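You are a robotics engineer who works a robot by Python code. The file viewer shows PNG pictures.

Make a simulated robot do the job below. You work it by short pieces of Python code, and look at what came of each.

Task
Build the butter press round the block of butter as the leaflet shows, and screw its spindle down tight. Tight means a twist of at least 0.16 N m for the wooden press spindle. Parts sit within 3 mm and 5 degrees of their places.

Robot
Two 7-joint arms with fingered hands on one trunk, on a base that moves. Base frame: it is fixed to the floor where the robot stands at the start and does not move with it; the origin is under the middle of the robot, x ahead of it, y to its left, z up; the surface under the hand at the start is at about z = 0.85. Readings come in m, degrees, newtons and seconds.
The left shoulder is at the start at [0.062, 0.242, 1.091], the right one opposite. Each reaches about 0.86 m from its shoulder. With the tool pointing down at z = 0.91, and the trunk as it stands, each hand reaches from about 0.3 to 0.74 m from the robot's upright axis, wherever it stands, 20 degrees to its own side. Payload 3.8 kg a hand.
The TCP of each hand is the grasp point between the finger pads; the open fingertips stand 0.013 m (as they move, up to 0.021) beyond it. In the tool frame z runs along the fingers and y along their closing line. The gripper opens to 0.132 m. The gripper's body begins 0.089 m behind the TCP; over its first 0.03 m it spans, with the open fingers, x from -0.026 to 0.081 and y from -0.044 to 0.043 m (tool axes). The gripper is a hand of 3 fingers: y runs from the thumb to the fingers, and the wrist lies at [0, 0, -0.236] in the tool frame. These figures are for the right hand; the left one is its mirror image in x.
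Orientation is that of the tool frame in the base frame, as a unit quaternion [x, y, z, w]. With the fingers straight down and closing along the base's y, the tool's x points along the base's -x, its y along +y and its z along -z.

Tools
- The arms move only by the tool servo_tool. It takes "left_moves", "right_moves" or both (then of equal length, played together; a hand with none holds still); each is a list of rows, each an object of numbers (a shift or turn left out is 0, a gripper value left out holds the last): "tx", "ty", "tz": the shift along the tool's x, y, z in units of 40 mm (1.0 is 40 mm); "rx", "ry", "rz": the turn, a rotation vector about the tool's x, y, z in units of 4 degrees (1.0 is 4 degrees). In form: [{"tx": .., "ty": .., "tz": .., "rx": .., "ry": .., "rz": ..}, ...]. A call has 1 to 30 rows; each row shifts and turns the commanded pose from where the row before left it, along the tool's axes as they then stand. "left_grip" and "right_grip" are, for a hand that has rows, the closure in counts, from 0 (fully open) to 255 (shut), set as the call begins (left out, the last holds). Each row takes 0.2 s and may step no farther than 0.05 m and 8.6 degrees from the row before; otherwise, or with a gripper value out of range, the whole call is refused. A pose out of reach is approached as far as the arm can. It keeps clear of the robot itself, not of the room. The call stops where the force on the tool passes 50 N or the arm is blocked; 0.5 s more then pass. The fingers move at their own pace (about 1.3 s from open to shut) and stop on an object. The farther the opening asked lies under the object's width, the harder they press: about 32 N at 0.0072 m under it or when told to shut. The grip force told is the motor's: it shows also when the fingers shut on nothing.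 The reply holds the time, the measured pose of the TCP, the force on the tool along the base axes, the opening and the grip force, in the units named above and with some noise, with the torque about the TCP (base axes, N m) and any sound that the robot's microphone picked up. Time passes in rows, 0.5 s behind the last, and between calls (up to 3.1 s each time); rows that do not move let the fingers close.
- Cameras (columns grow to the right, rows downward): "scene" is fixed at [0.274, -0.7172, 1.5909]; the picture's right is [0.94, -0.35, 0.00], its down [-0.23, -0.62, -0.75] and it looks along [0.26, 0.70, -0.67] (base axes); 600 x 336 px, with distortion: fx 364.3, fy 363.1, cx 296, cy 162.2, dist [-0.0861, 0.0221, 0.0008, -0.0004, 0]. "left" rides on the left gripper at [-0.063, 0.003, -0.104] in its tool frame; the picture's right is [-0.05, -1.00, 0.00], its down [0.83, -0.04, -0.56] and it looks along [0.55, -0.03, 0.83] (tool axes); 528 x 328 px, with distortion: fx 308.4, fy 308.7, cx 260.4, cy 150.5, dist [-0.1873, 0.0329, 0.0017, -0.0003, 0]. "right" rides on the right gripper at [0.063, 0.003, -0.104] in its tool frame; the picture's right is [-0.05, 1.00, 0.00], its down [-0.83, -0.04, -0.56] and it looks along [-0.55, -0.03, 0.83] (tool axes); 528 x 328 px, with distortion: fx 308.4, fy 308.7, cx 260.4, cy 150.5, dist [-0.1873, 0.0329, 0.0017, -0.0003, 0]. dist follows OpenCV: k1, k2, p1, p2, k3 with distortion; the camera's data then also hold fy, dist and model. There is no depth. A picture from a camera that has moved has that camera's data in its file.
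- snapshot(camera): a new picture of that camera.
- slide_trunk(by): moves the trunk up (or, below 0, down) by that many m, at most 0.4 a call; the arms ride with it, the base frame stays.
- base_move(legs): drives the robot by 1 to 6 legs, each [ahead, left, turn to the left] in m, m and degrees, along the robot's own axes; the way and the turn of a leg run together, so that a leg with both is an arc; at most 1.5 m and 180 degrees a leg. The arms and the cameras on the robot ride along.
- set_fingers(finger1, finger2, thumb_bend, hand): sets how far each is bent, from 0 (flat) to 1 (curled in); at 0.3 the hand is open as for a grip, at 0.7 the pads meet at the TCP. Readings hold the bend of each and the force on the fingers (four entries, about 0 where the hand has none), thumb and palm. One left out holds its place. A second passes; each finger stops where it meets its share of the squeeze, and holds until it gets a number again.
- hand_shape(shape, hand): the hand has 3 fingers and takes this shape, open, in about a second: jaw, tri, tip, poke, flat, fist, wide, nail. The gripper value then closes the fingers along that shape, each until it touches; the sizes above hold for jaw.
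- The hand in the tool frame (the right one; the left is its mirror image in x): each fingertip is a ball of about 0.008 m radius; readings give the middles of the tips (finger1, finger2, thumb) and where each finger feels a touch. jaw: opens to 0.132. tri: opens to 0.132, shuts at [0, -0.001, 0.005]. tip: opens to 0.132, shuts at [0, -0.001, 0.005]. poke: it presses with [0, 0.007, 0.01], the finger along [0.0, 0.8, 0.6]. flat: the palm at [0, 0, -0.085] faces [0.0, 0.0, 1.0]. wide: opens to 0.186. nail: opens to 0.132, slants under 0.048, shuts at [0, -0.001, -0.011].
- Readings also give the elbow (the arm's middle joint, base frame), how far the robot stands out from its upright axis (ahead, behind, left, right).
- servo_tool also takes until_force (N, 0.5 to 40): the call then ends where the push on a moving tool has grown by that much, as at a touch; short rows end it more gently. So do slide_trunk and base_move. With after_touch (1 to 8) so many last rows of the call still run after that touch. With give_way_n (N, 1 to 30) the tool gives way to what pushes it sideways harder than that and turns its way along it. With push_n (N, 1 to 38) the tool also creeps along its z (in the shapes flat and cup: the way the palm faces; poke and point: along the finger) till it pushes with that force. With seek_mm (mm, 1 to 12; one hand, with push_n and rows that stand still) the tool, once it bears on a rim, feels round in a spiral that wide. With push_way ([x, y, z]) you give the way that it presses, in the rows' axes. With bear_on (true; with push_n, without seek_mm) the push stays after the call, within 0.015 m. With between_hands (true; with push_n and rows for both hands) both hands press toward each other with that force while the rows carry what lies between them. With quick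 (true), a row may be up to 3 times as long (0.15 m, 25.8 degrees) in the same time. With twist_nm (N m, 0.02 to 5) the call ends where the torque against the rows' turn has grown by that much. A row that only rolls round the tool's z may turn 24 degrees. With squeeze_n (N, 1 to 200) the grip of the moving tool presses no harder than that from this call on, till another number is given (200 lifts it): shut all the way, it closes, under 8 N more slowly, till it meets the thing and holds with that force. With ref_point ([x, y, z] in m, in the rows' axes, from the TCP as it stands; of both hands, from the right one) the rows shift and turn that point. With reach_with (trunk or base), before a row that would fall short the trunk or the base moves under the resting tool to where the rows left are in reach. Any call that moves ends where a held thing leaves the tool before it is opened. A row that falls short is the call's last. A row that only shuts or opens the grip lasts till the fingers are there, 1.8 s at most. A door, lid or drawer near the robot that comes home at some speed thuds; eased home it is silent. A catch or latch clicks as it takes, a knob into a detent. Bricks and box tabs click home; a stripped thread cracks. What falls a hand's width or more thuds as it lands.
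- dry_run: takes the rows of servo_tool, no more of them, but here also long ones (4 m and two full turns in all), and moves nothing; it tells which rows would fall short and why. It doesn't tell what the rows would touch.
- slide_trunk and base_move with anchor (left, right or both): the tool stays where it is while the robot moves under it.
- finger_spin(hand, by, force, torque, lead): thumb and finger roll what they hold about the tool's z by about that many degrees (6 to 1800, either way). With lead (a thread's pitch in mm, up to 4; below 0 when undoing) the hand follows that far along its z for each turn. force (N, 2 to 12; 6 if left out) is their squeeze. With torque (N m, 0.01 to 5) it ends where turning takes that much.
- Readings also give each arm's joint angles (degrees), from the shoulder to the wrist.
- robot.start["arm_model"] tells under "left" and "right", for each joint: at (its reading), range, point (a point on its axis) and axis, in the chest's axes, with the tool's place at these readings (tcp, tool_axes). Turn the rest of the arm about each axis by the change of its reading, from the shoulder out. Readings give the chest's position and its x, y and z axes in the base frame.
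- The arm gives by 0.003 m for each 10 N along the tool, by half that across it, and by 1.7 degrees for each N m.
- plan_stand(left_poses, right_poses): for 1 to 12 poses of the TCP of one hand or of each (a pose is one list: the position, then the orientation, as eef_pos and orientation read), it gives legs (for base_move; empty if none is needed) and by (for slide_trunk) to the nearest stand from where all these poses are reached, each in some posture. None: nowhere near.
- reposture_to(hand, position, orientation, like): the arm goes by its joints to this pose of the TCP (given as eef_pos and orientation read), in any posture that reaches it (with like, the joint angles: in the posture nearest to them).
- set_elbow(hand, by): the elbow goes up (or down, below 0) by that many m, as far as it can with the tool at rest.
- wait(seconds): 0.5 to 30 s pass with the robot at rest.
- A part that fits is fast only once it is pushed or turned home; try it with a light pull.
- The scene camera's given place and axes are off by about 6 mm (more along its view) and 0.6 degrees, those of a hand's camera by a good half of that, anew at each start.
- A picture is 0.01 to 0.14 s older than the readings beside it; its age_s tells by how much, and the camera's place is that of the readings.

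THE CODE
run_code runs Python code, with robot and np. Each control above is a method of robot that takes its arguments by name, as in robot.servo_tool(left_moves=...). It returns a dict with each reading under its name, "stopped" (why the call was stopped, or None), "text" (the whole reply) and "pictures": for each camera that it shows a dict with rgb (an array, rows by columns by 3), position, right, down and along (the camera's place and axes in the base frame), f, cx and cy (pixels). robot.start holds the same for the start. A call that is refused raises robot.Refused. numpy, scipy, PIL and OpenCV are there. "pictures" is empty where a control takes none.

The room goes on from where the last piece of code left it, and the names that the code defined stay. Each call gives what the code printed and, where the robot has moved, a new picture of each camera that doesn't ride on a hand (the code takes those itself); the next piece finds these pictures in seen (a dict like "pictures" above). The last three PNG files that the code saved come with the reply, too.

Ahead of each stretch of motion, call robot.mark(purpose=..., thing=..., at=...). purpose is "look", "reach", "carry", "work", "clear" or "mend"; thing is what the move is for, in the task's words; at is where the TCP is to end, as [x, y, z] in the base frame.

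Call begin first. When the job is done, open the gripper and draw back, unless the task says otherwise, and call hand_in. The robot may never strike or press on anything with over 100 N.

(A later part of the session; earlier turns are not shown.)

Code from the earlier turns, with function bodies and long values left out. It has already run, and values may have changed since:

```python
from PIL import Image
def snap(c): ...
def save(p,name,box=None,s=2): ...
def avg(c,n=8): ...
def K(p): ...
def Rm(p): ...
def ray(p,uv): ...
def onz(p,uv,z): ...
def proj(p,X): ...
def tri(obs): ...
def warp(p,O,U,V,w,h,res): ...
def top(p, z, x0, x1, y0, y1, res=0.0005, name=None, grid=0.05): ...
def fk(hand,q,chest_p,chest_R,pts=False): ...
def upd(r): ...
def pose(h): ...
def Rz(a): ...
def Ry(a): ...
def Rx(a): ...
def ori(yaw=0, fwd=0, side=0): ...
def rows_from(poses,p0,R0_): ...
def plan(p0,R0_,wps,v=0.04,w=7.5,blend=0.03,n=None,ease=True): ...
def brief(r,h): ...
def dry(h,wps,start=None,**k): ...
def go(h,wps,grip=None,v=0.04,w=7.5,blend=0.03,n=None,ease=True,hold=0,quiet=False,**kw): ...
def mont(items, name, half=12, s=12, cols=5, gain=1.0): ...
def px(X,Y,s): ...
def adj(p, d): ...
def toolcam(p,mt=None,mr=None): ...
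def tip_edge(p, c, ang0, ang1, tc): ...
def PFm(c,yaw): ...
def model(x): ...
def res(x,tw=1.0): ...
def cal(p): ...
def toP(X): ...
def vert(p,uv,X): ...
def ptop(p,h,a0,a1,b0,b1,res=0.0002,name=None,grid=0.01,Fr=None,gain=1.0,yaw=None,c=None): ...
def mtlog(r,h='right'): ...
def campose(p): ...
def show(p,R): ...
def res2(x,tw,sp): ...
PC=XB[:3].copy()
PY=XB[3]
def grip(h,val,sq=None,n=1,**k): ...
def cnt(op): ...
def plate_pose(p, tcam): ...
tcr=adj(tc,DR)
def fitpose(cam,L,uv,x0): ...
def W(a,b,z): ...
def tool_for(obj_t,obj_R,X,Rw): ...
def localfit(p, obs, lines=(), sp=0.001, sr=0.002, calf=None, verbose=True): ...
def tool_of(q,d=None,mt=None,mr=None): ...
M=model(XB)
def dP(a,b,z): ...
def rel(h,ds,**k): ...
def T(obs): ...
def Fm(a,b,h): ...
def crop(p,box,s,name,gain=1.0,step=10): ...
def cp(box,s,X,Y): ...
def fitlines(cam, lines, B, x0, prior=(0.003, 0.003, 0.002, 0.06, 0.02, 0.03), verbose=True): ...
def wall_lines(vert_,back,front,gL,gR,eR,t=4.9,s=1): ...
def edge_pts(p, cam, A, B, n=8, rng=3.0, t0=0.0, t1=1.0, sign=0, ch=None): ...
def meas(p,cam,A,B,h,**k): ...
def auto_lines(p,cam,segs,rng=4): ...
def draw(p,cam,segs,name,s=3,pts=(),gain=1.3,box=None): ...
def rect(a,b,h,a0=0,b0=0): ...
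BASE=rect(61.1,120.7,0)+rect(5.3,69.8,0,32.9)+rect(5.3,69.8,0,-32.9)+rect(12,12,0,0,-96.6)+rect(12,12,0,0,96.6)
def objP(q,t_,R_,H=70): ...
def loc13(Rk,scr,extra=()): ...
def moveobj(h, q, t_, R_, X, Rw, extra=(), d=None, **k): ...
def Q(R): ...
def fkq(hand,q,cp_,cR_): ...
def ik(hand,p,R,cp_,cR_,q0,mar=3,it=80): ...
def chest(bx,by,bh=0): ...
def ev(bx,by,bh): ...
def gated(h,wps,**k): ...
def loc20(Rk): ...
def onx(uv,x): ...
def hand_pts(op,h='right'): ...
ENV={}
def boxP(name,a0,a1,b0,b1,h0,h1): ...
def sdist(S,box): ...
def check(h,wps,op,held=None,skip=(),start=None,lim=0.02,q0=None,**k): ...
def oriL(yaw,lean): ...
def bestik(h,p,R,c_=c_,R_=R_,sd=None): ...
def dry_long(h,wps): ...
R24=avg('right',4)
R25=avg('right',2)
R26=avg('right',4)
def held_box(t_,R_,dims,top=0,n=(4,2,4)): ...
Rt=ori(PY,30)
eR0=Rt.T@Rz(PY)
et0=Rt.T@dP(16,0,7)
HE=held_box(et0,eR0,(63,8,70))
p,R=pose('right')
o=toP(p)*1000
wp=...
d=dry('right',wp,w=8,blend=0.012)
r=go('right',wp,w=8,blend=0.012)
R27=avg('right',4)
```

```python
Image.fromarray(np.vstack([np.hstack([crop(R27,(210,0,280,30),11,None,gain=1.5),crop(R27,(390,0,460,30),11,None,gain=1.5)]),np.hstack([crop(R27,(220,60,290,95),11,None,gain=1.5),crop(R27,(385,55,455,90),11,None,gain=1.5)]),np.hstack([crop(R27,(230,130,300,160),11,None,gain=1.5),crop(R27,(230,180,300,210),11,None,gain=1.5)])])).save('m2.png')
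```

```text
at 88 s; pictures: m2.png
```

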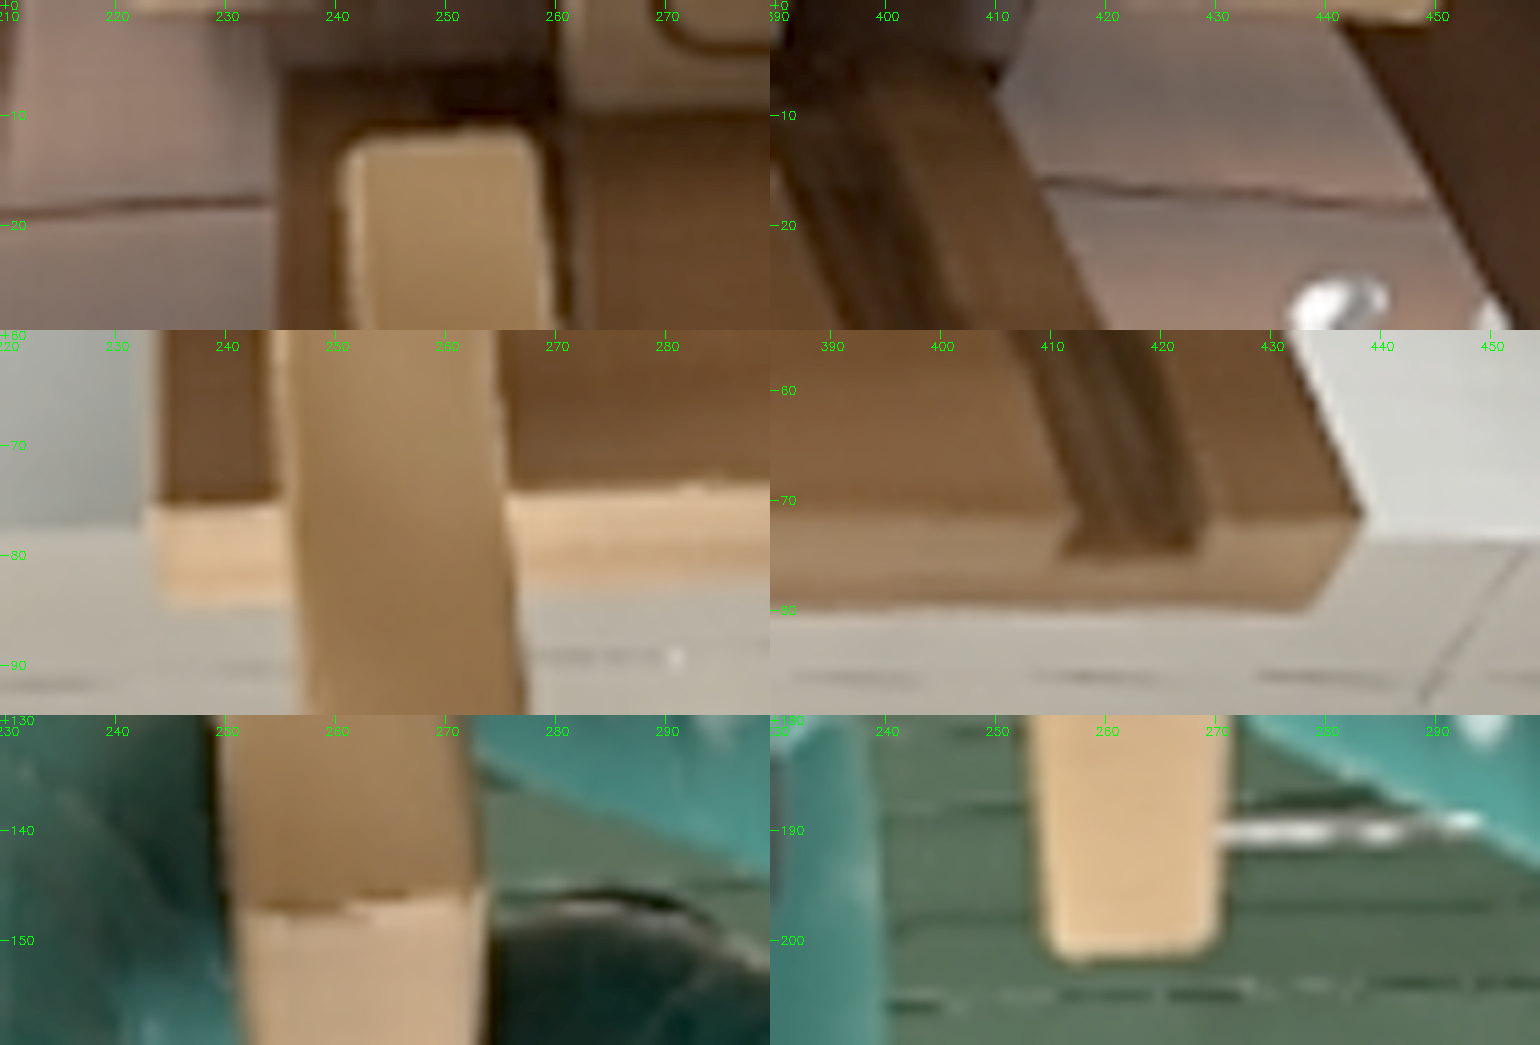

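```python
def end_lines(vm,vp,bot,tn,tm,tp,tf,w=31.3,t=3.95,H=70,sa=-1):
    a=sa*w
    Ls=[((a,-t,0),(a,-t,-H),u) for u in vm]+[((a,t,0),(a,t,-H),u) for u in vp]+[((a,-t,-H),(a,t,-H),u) for u in bot]+[((a,-t,0),(a,t,0),u) for u in tn]
    Ls+=[((-w,-t,0),(w,-t,0),u) for u in tm]+[((-w,t,0),(w,t,0),u) for u in tp]+[((-a,-t,0),(-a,t,0),u) for u in tf]
    return Ls
et,eR=fitlines(tcr,end_lines([(240.6,15),(244.6,65),(247,90),(249.8,135)],[(258.6,15),(264.7,65),(267.5,90),(273,135)],[(250,11.4)],[(262,146.8)],[(251.5,155),(254,190)],[(273.6,155),(271,190)],[(262,201.8)]),eR0,np.r_[et0,0,0,0],prior=(.002,.003,.002,.08,.008,.08))
print(et0*1000)
c27=cal(R27); _=objP(c27,et,eR@Rz(180),70)
ls=auto_lines(R27,c27,[((-61.1,78,0),(-61.1,100,0),3),((-61.1,-92,0),(-61.1,-115,0),3),((12,108.6,50),(12,108.6,100),3),((-12,84.6,50),(-12,84.6,100),3),((-12,-84.6,50),(-12,-84.6,100),3)],rng=5)
ls+=[(Fm(-28,69.1,0),Fm(-28,69.1,70),(233.8,65)),(Fm(-28,69.1,0),Fm(-28,69.1,70),(234.6,15)),(Fm(-28,-69.1,0),Fm(-28,-69.1,70),(435.2,63))]
q27=localfit(R27,[(M['sNR'],(436.3,28))],ls,sp=0.0015)
TOPS=rect(4.9,69,70,-32.9)+rect(4.9,69,70,32.9)+rect(12,12,108,0,96.6)+rect(12,12,108,0,-96.6)
draw(R27,q27,BASE+TOPS,'m.png',pts=[l[2] for l in ls]); _=objP(q27,et,eR@Rz(180),70)
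print((toP(onz(q27,[(232.8,75.6),(438.8,71.5),(433.5,80),(411.5,75.5),(423.3,75.2),(300,73.2),(300,81.5),(230,0.5),(445,1.5)],PC[2]+0.070))*1000).round(1))
```

```text
[-17.55  -0.86   1.97] [3.44 0.17 0.09] res [-0.3 -0.   0.5 -0.2  0.2  0.1 -0.2 -0.  -0.   0.1 -0.   0.1 -0.  -0.
 -0.1]
[-1.73564065e+01 -3.68104316e-17  1.93782217e+00]
top [ -2.   53.  151.8] foot [-1.6 56.9 82. ] ypr [-1.45 -0.18  3.26]
cam shift (press axes, mm) [0.92 0.42 0.85] rot [0.02 0.05 0.29] res [ 4.9 -0.  -0.4 -0.3  2.2 -0.6  0.1  0.4 -0.2 -0.2 -0.2  0.3  0.2 -4.1
 -0.5 -0.5 -0.6  0.8  1.   0.9]
top [ -1.   53.3 152.7] foot [-0.7 56.9 82.8] ypr [-1.53 -0.2   2.98]
[[-28.8  70.2  70. ]
 [-28.7 -68.8  70. ]
 [-37.9 -68.9  70. ]
 [-33.2 -49.9  70. ]
 [-32.8 -58.7  70. ]
 [-29.3  27.2  70. ]
 [-37.6  26.6  70. ]
 [ 28.   65.6  70. ]
 [ 28.5 -46.6  70. ]]
at 88 s; pictures: m.png
```

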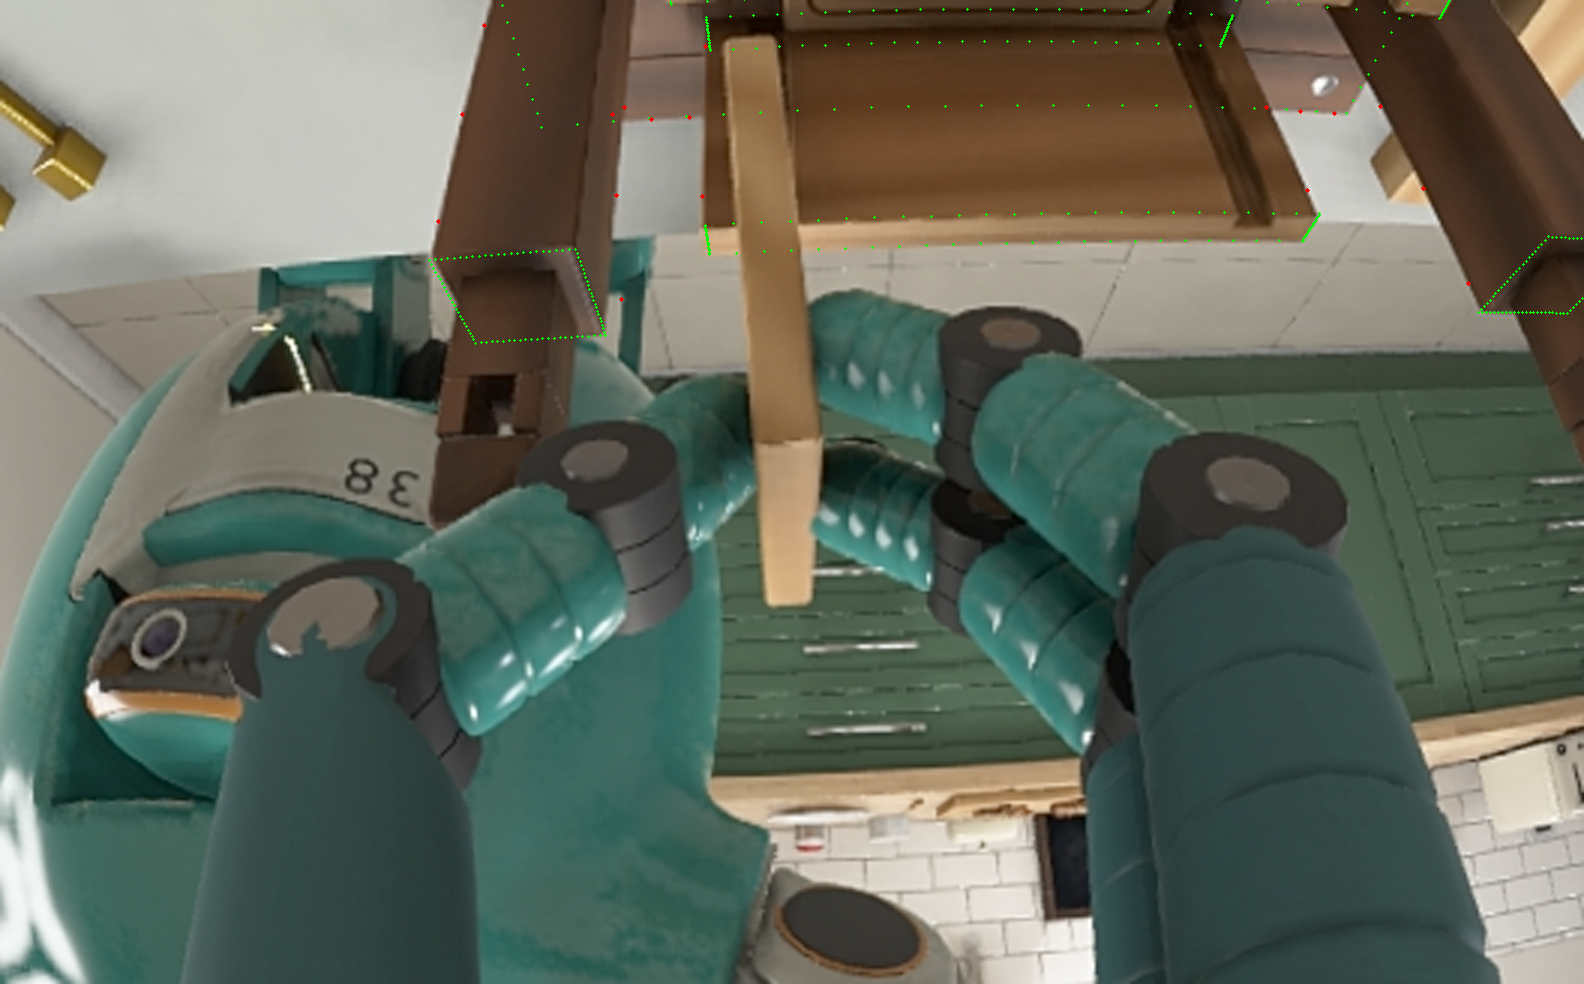

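```python
q27=localfit(R27,[(M['sNR'],(441.3,28))],ls,sp=0.0015); _=objP(q27,et,eR@Rz(180),70)
print((toP(onz(q27,[(232.8,75.6),(438.8,71.5),(433.5,80),(411.5,75.5),(423.3,75.2),(300,73.2),(300,81.5),(230,0.5),(445,1.5)],PC[2]+0.070))*1000).round(1))
r=moveobj('right',q27,et,eR@Rz(180),Fm(-0.4,54.4,143),Rz(PY),v=0.004,w=1.5,until_force=3)
R28=avg('right',4); save(R28,'r.png',None,3)
Image.fromarray(np.vstack([np.hstack([crop(R28,(210,0,280,35),11,None,gain=1.5),crop(R28,(425,0,495,35),11,None,gain=1.5)]),np.hstack([crop(R28,(220,70,290,110),11,None,gain=1.5),crop(R28,(385,70,455,110),11,None,gain=1.5)])])).save('m2.png')
```

```text
cam shift (press axes, mm) [0.83 0.34 0.66] rot [0.   0.02 0.25] res [ 0.2  0.1 -0.4 -0.3  2.2 -0.7  0.1  0.4 -0.2 -0.2 -0.3  0.3  0.2 -4.1
 -0.3 -0.3 -0.4  0.9  1.2  1. ]
top [ -1.1  53.3 152.5] foot [-0.8 57.  82.6] ypr [-1.54 -0.18  3.03]
[[-28.8  70.3  70. ]
 [-28.5 -68.5  70. ]
 [-37.7 -68.6  70. ]
 [-33.1 -49.7  70. ]
 [-32.6 -58.4  70. ]
 [-29.2  27.3  70. ]
 [-37.6  26.7  70. ]
 [ 28.   65.7  70. ]
 [ 28.5 -46.3  70. ]]
shift [ 0.7  1.2 -9.5] turn [-3.02  0.22  1.54]
right t=89.0 p=[ 0.5065 -0.0824  1.0082] yaw=-169.9 fwd=30.4 side=3.2 F=[0.2, 0.8, -0.3] M=[-0.01, 0.03, -0.01] open=0.0043 gf=21.7 ff=[9.8, 9.9, 0.0, 0.0, 19.7, 0.0] q=[143.3, 57.3, -115.8, 94.4, 140.2, -96.6, 129.4] elb=[0.4268, -0.2599, 1.2917] stopped=None
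    ["right joints allow a turn about the tool's z of: [60.0, -320.0]"]
at 89 s; pictures: scene, r.png, m2.png
```

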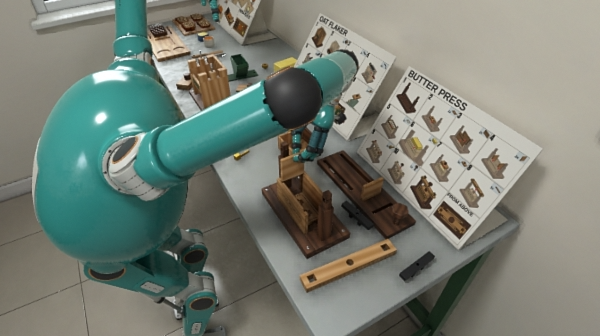

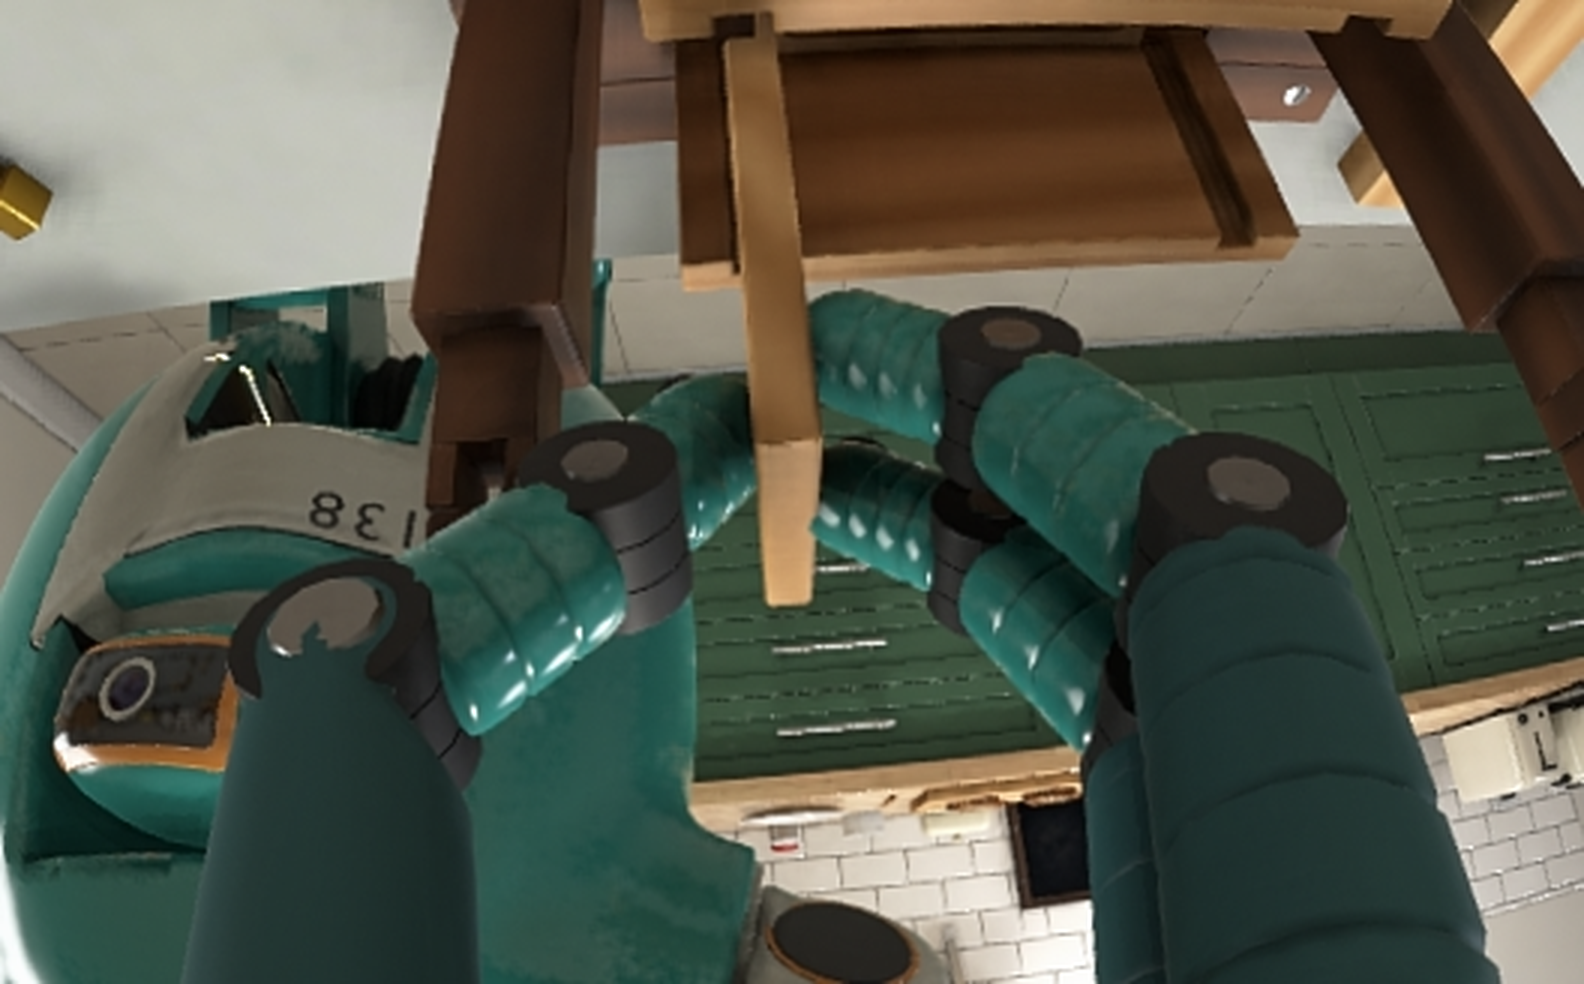

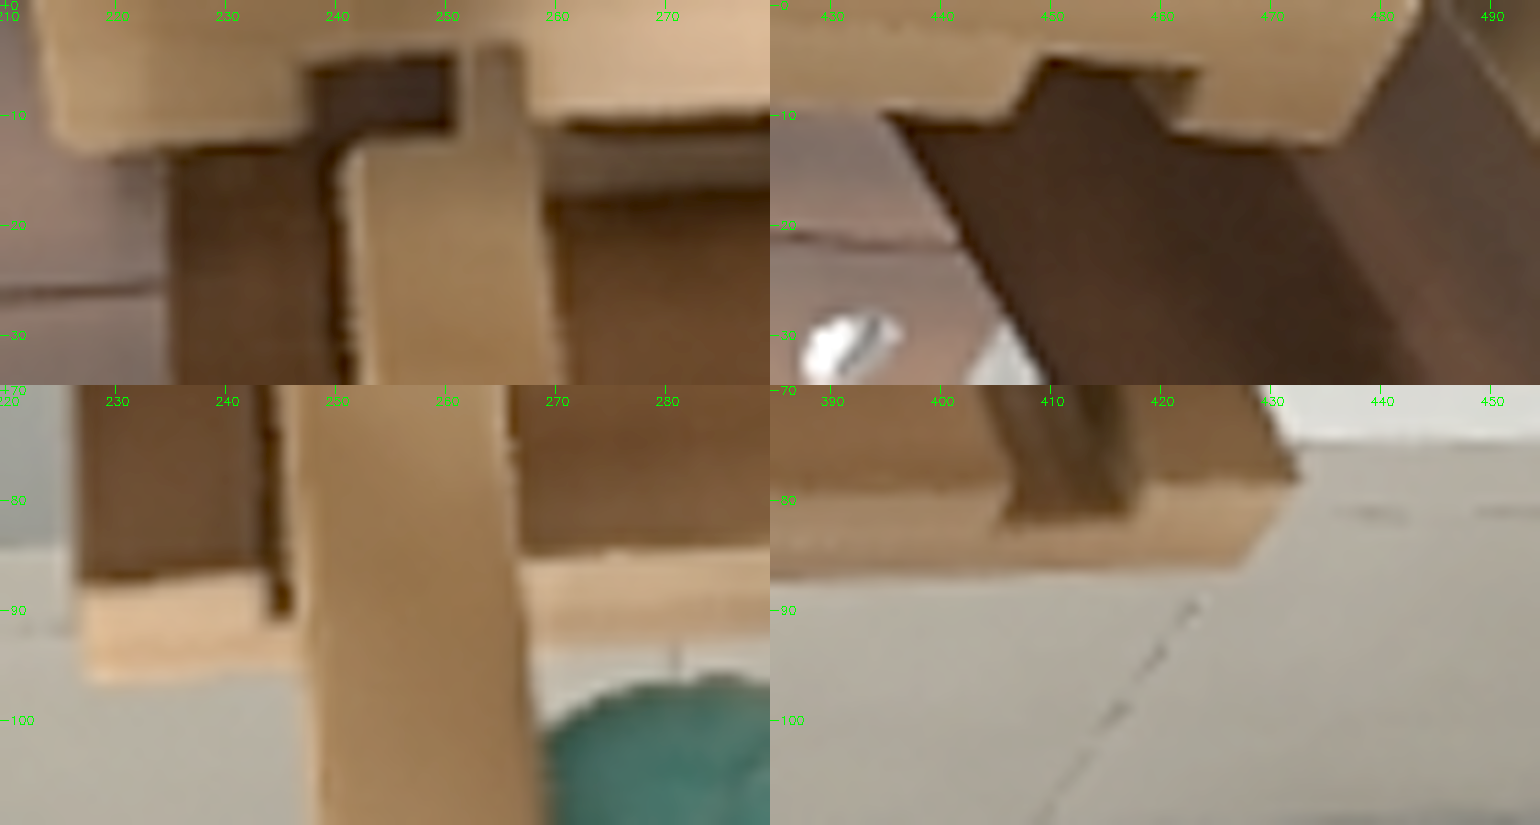

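```python
c28=cal(R28)
ls=auto_lines(R28,c28,[((-61.1,76,0),(-61.1,92,0),3),((-61.1,-95,0),(-61.1,-115,0),3),((12,108.6,50),(12,108.6,100),3),((-12,-84.6,50),(-12,-84.6,100),3)],rng=4)
ls+=[(Fm(-28,69.5,0),Fm(-28,69.5,70),(226.3,80)),(Fm(-28,-69,0),Fm(-28,-69,70),(430.3,73))]
q28=localfit(R28,[(M['sNR'],(432,31.5))],ls,sp=0.0015); p,R=objP(q28,et,eR@Rz(180),70)
pts={'F endL':(214,13.5),'F endR':(476.3,13),'F gL out':(237,5.3),'F gL in':(257.3,3.6),'F gR in':(449.3,4.8),'F gR out':(464,5.8),'F inner':(300,8.5),'N endL':(226.3,87.4),'N endR':(432.8,78.3),'N gL out':(243.8,91),'N gR in':(405.3,82.6),'N gR out':(417.3,81.8)}
for k_,uv in pts.items(): print(k_,(toP(onz(q28,uv,PC[2]+0.0697))*1000).round(1))
print('foot corners',[(toP(p+R@(et+eR@np.array([a,b,-70])/1000))*1000).round(1) for a in (-31.3,31.3) for b in (-3.95,3.95)])
```

```text
cam shift (press axes, mm) [ 0.69  0.42 -0.38] rot [0.03 0.01 0.  ] res [ 0.1  0.3  0.1 -0.   0.1  2.1  0.1  0.  -0.  -0.1 -0.3 -0.2 -0.3 -0.3
  0.7  1.2]
top [ -0.5  53.7 143. ] foot [-0.7 53.9 73. ] ypr [-0.06  0.1   0.15]
F endL [28.4 70.4 69.7]
F endR [ 28.7 -69.2  69.7]
F gL out [32.1 59.3 69.7]
F gL in [32.3 49.9 69.7]
F gR in [ 32.6 -49.1  69.7]
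F gR out [ 32.7 -58.5  69.7]
F inner [28.4 29.7 69.7]
N endL [-28.3  70.1  69.7]
N endR [-29.  -68.7  69.7]
N gL out [-33.2  59.5  69.7]
N gR in [-33.  -49.2  69.7]
N gR out [-32.5 -58.2  69.7]
foot corners [array([30.6, 57.8, 73. ]), array([30.6, 49.9, 73. ]), array([-31.9,  57.9,  73.1]), array([-32. ,  50. ,  73.1])]
at 89 s; pictures: none, as the robot has not moved
```

```python
r=rel('right',[dP(0.3,0.8,-1),dP(0,0,-9)],v=0.002,blend=0,ease=False,until_force=4,quiet=True)
if not r['stopped']: r=rel('right',[dP(0,0,-37)],v=0.005,blend=0,ease=False,until_force=5,quiet=True)
brief(r,'right')
R29=avg('right',4); save(R29,'r.png',None,3); _=objP(cal(R29),et,eR@Rz(180),70)
```

```text
right t=92.7 p=[ 0.5065 -0.0818  0.9608] yaw=-169.9 fwd=30.4 side=3.1 F=[0.3, 0.6, 0.3] M=[0.0, 0.01, -0.01] open=0.0048 gf=21.7 ff=[10.0, 10.0, 0.0, 0.0, 20.1, 0.0] q=[138.5, 56.2, -116.2, 96.2, 137.2, -91.1, 129.9] elb=[0.4397, -0.2631, 1.2687] stopped=None
    ["right joints allow a turn about the tool's z of: [60.0, -320.0]"]
top [-0.4 54.6 96.3] foot [-0.6 54.9 26.3] ypr [0.03 0.18 0.2 ]
at 93 s; pictures: scene, r.png
```

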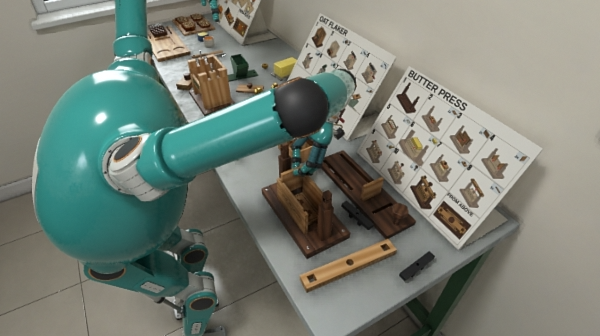

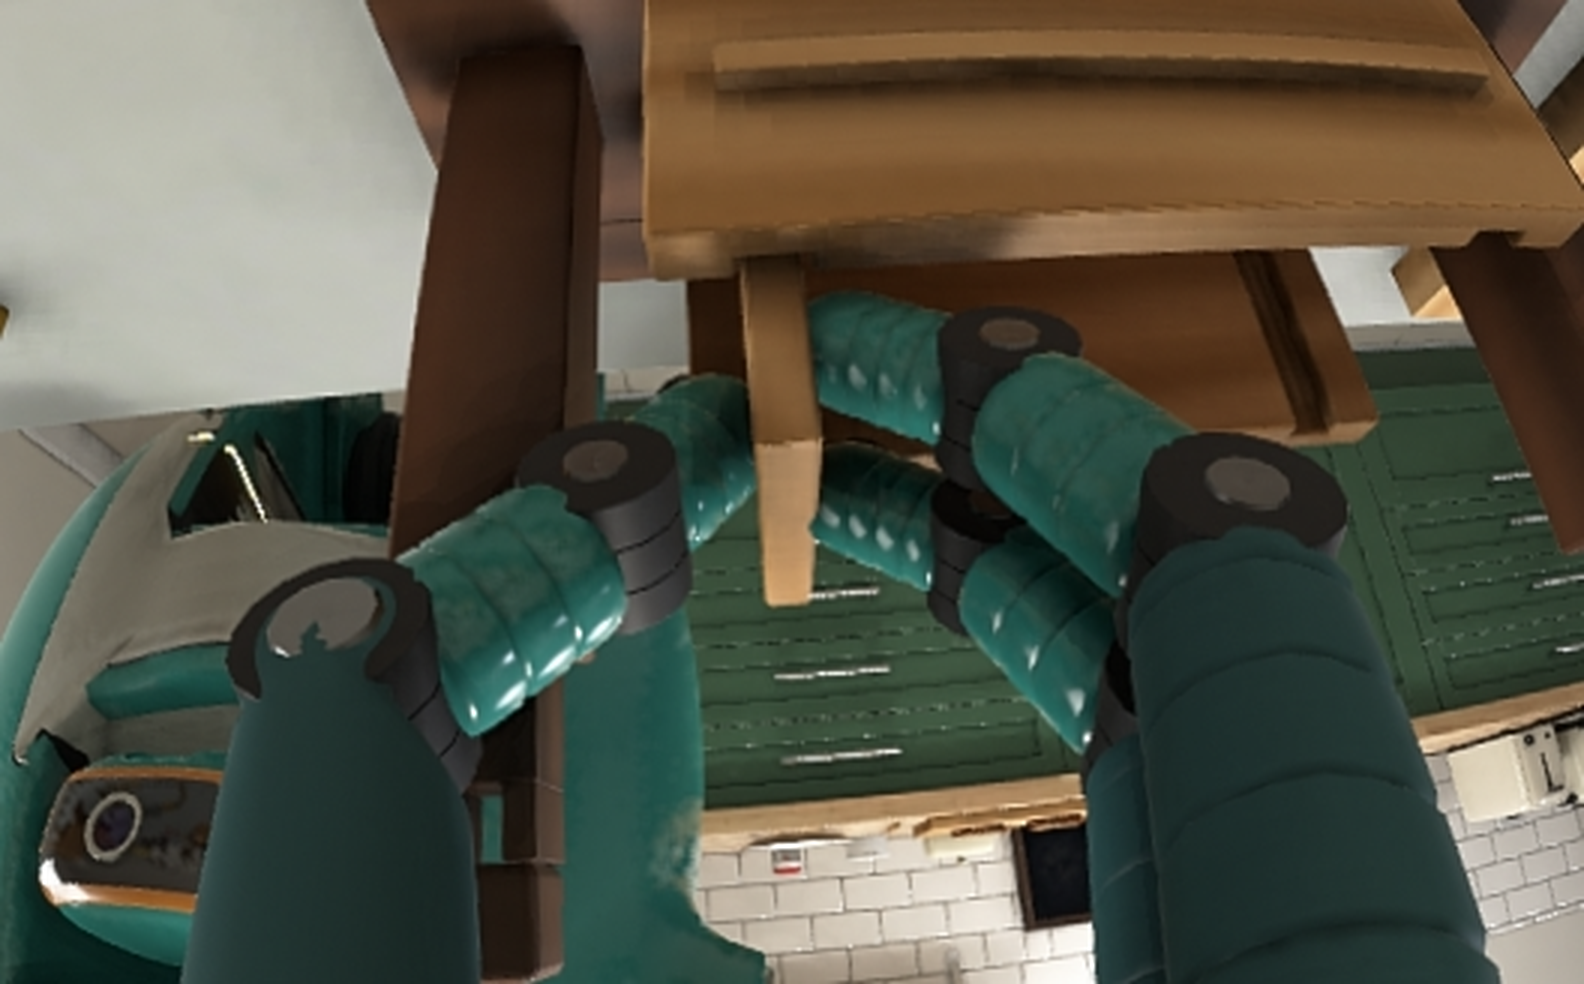

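```python
robot.mark(purpose='clear',thing='first end wall',at=list(Fm(16,54,90)))
r=grip('right',cnt(0.013))
R30=avg('right',4); save(R30,'r.png',None,3)
```

```text
right t=94.0 p=[ 0.5066 -0.0818  0.9608] yaw=-169.9 fwd=30.4 side=3.1 F=[0.9, 0.5, 0.3] M=[0.04, -0.02, -0.01] open=0.0128 gf=0.0 ff=[0.1, 0.0, 0.0, 0.0, 0.1, 0.0] q=[138.5, 56.2, -116.2, 96.2, 137.2, -91.1, 129.9] elb=[0.4397, -0.2631, 1.2687] stopped=None
    ["right joints allow a turn about the tool's z of: [60.0, -320.0]"]
   tips [[0.0124, 0.0143, 0.0051], [-0.0118, 0.0143, 0.0045], [-0.0006, -0.0149, 0.0044]]
at 94 s; pictures: scene, r.png
```

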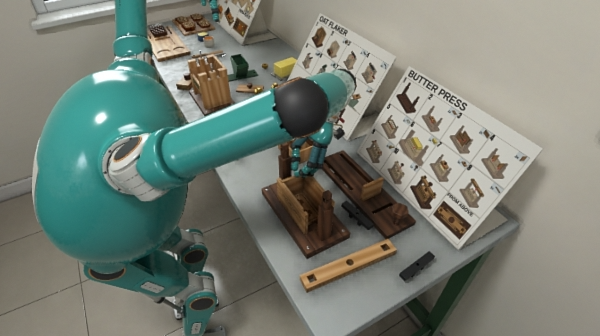

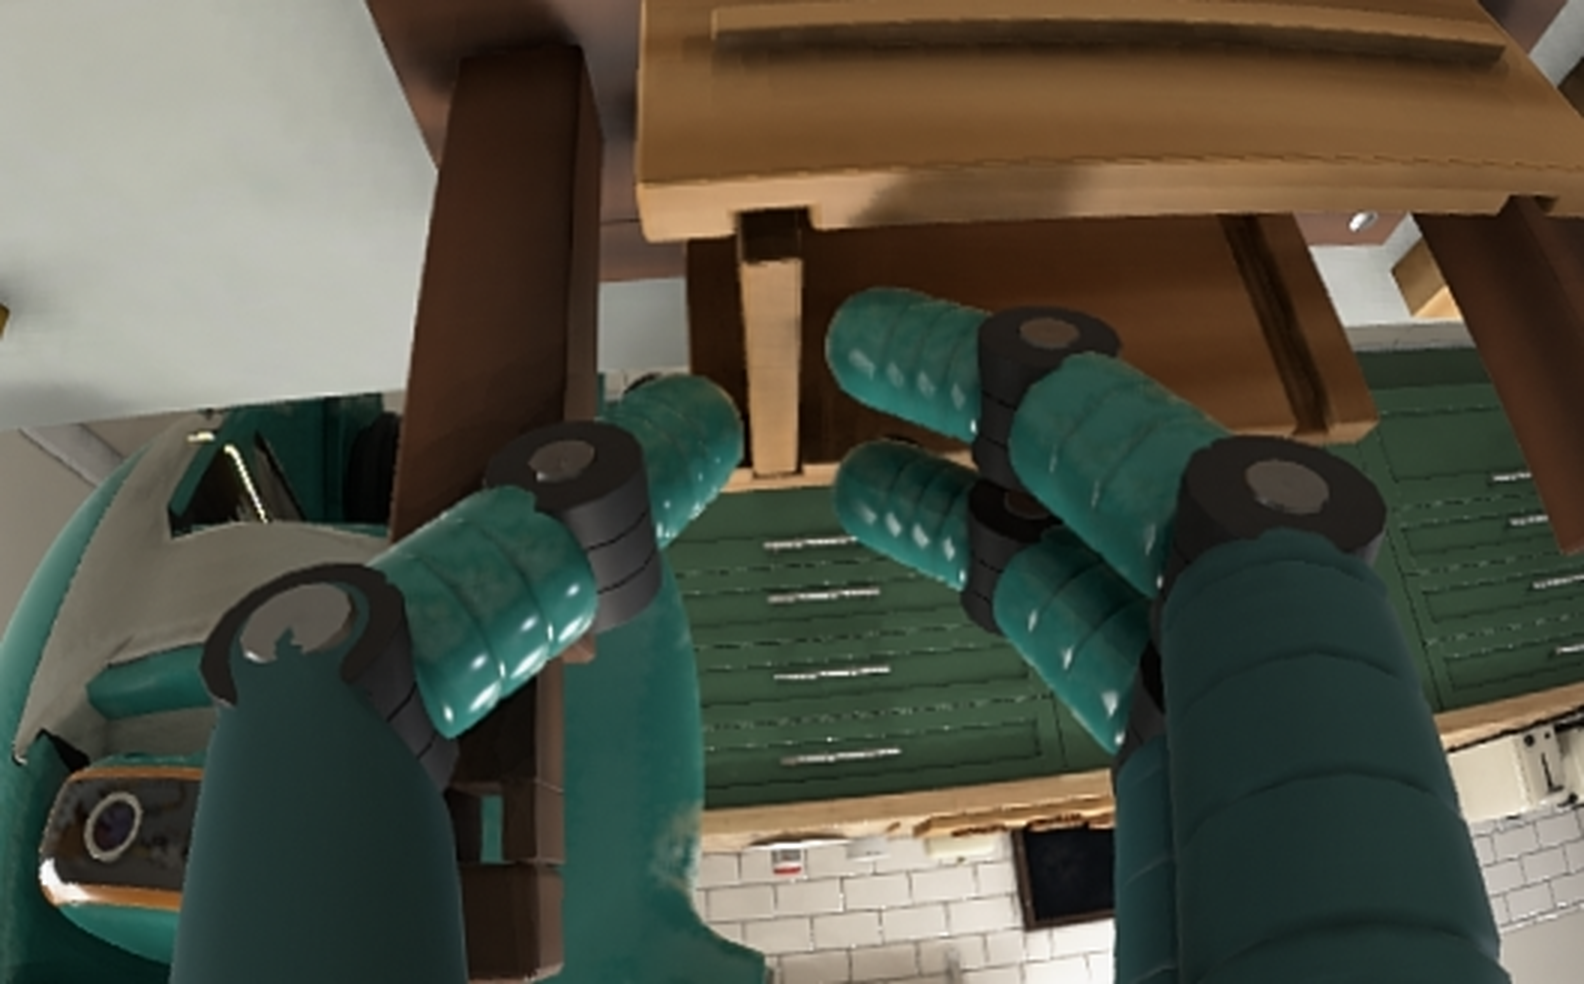

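```python
c29=cal(R29); c30=cal(R30)
for nm,c,pts in (('before',c29,[px(647,236,3),px(657,278,3),px(1100,256,3),px(1100,213,3)]),('after',c30,[px(638,183,3),px(648,241,3),px(1100,217,3),px(1100,165,3),px(1378,420,3),px(740,263,3),px(802,259,3),px(755,474,3),px(797,471,3)])):
    print(nm,(toP(onz(c,pts,PC[2]+0.0697))*1000).round(1))
Rl=oriL(180,-30)
wp=[(Fm(32,46,98),Rl),(Fm(70,22,94),None),(Fm(75,15,62),None),(Fm(68,15,61),None)]
ENV['wallF']=(Fm(37,0,35),Rz(PY),np.array([9,69,35])/1000); boxP('endL',-31,31,50,58,0,70)
qe=check('right',wp,0.013,blend=0.008)
```

```text
before [[36.3 69.7 69.7]
 [27.9 69.5 69.7]
 [27.1 10.3 69.7]
 [36.  13.  69.7]]
after [[ 45.8  69.4  69.7]
 [ 35.5  69.6  69.7]
 [ 35.4  12.7  69.7]
 [ 44.9  15.5  69.7]
 [-30.  -69.6  69.7]
 [ 29.8  58.6  69.7]
 [ 29.8  50.7  69.7]
 [-33.4  58.6  69.7]
 [-33.4  50.7  69.7]]
ik err 0.2 q [ 132.   55. -117.   82.  135.  -93.  119.] | wallF-f2 1@0.93, wallF-f1 5@0.00, postL-th 6@0.00, endL-f1 11@0.00, endL-th 11@0.00, wallF-th 12@0.93, tenonL-th 12@0.00
at 94 s; pictures: none, as the robot has not moved
```

```python
robot.mark(purpose='mend',thing='far long wall, nudged upright',at=list(Fm(58,15,61)))
r=gated('right',wp,v=0.025,blend=0.008)
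o=toP(pose('right')[0])*1000
r=rel('right',[dP(57.8-o[0],0,0)],v=0.002,ease=False,until_force=3)
R31=avg('right',4); save(R31,'r.png',None,3)
_=ptop(cal(R31),0.0697,-0.05,0.05,-0.09,0.09,0.00013,'t.png',gain=1.3)
```

```text
6 every row is in reach
right fingertips at the last pose, as now bent (base frame): [[0.576, -0.122, 0.923], [0.555, -0.126, 0.935], [0.561, -0.095, 0.93]]
right t=95.6 p=[ 0.5649 -0.1094  0.9339] yaw=-170.0 fwd=30.0 side=-0.1 F=[0.7, -1.1, -0.3] M=[-0.02, 0.02, 0.01] open=0.0132 gf=0.1 ff=[0.1, 0.0, 0.0, 0.1, 0.0, 0.2] q=[132.7, 55.2, -116.1, 82.1, 135.1, -94.2, 120.0] elb=[0.4528, -0.2609, 1.2364] stopped=None
    ["right joints allow a turn about the tool's z of: [60.0, -300.0]"]
right t=97.1 p=[ 0.5565 -0.1113  0.9336] yaw=-170.0 fwd=30.0 side=0.1 F=[1.0, -0.1, 0.8] M=[-0.05, -0.01, -0.03] open=0.0132 gf=0.0 ff=[0.0, 0.1, 0.0, 0.0, 0.1, 0.0] q=[133.2, 56.6, -116.1, 85.2, 134.8, -93.1, 121.4] elb=[0.4518, -0.2665, 1.2403] stopped=None
    ["right joints allow a turn about the tool's z of: [60.0, -300.0]"]
at 97 s; pictures: scene, r.png, t.png
```

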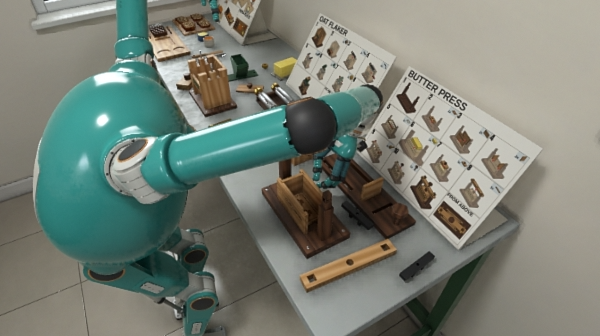

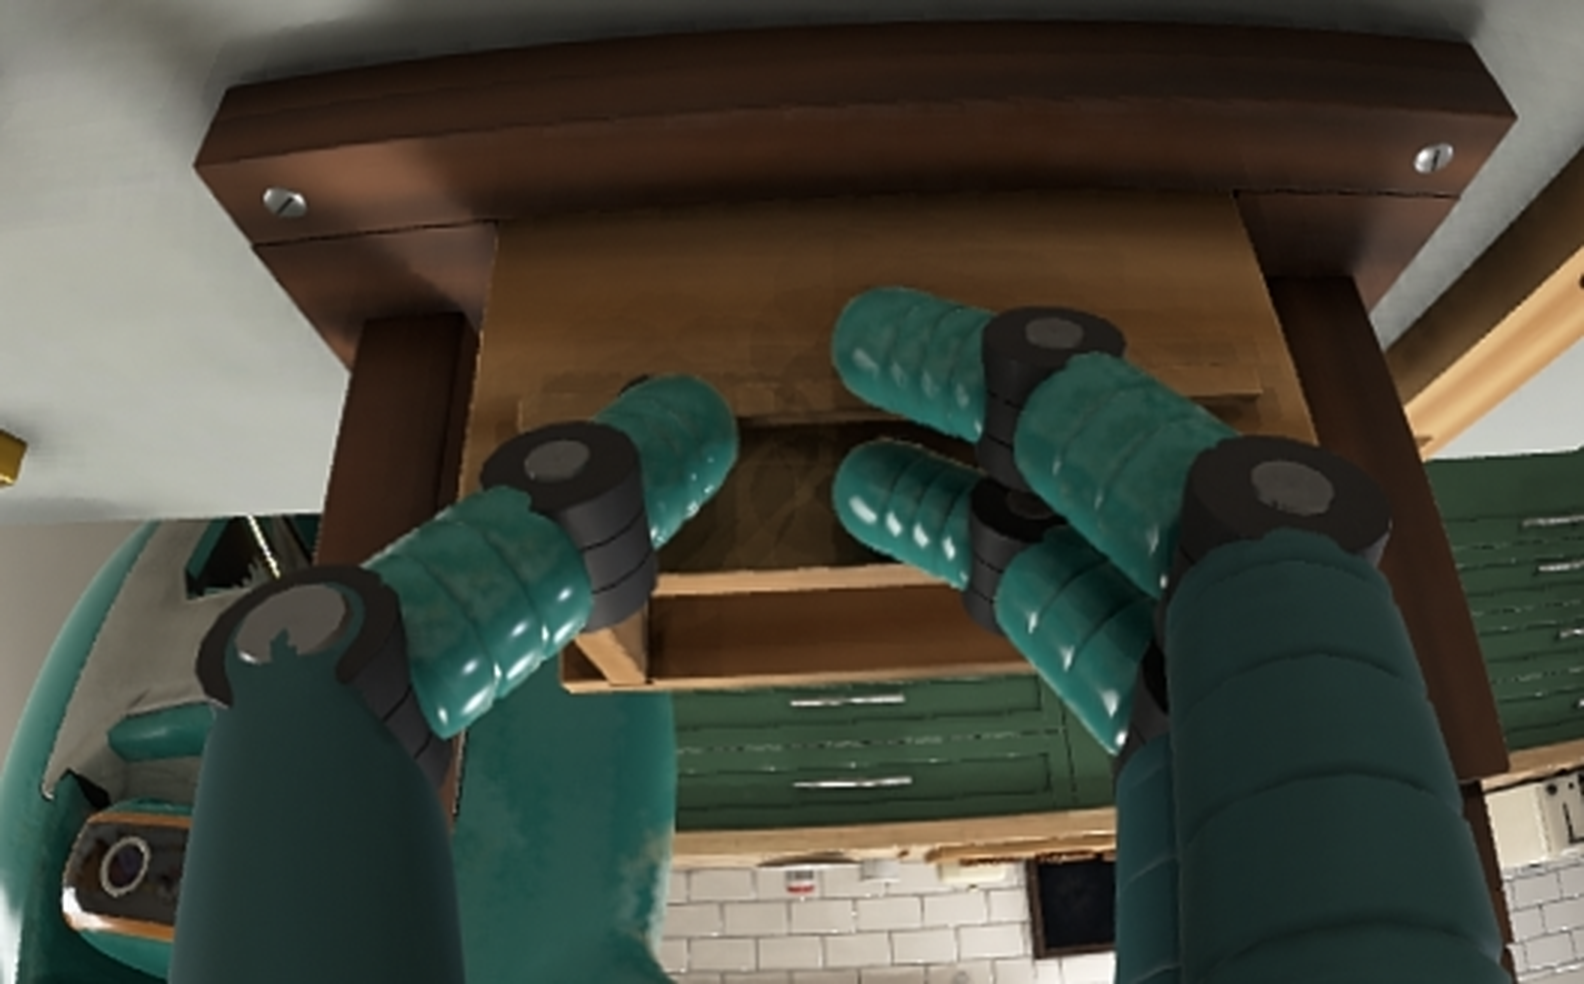

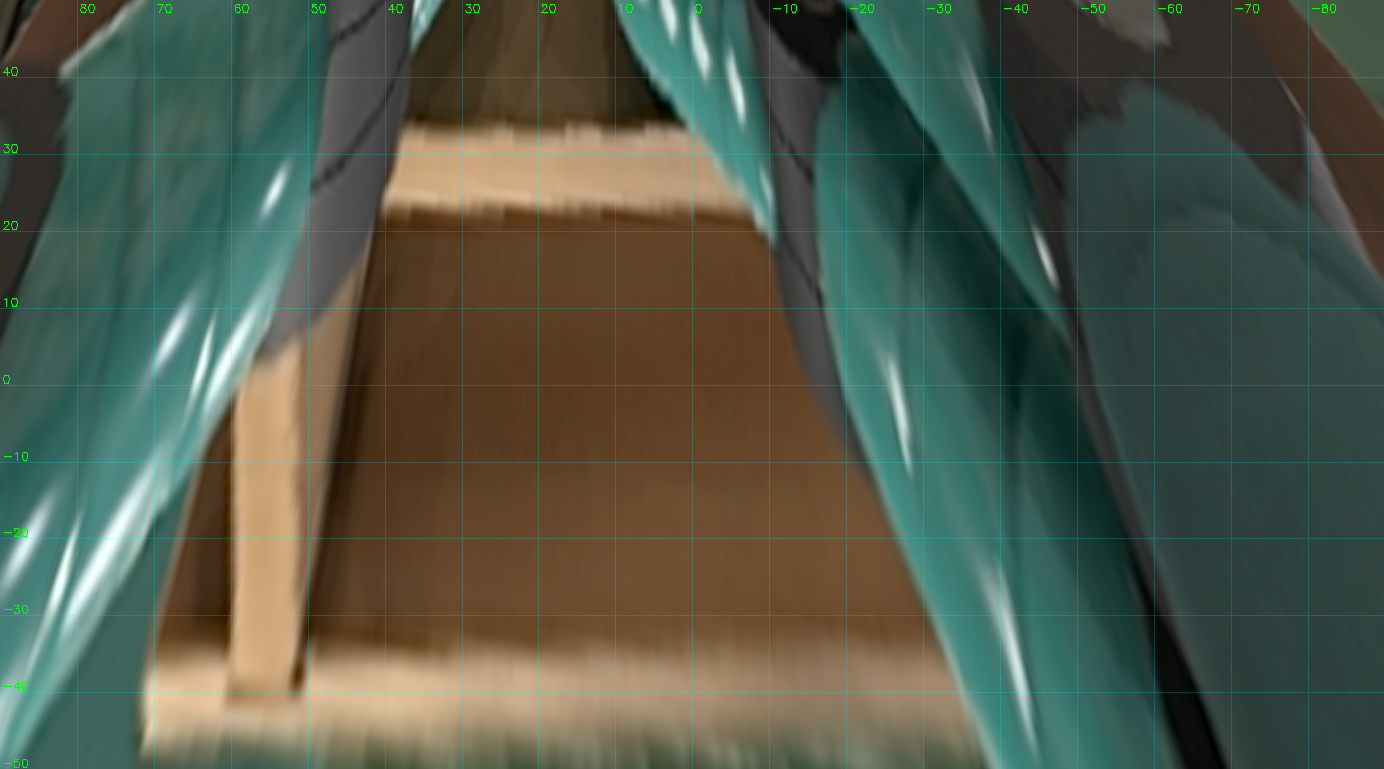

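```python
boxP('wallF',28,38,-69,69,0,70)
robot.mark(purpose='reach',thing='second end wall in the rack',at=list(Fm(168,-45,41)))
wp=[(Fm(75,12,70),None),(Fm(125,-25,100),oriL(180,-3)),(Fm(166,-46,92),oriL(180,27)),(Fm(167,-46,72),oriL(180,30))]
qe=check('right',wp,0.02,blend=0.01)
r=gated('right',wp,grip=cnt(0.02),blend=0.01,w=8)
R32=avg('right',4); save(R32,'r.png',None,3)
_=ptop(cal(R32),0.048,0.14,0.23,-0.13,0.03,0.00013,'t.png',gain=1.3)
```

```text
ik err 0.3 q [ 141.   82. -121.  115.   82.  -48.  146.] | wallF-f2 10@0.00, E1-f2 13@0.97, E1-th 16@0.97
10 every row is in reach
right fingertips at the last pose, as now bent (base frame): [[0.687, -0.166, 0.946], [0.666, -0.169, 0.934], [0.671, -0.139, 0.941]]
right t=99.6 p=[ 0.6724 -0.1533  0.9432] yaw=-170.3 fwd=-30.0 side=-0.3 F=[-0.2, -0.9, 1.3] M=[0.01, 0.0, 0.03] open=0.0206 gf=0.0 ff=[0.0, 0.1, 0.1, 0.1, 0.1, 0.0] q=[140.7, 81.9, -120.4, 115.8, 81.9, -47.9, 146.2] elb=[0.3568, -0.379, 1.2496] stopped=None
    ["right joints allow a turn about the tool's z of: [20.0, -320.0]"]
at 100 s; pictures: scene, r.png, t.png
```

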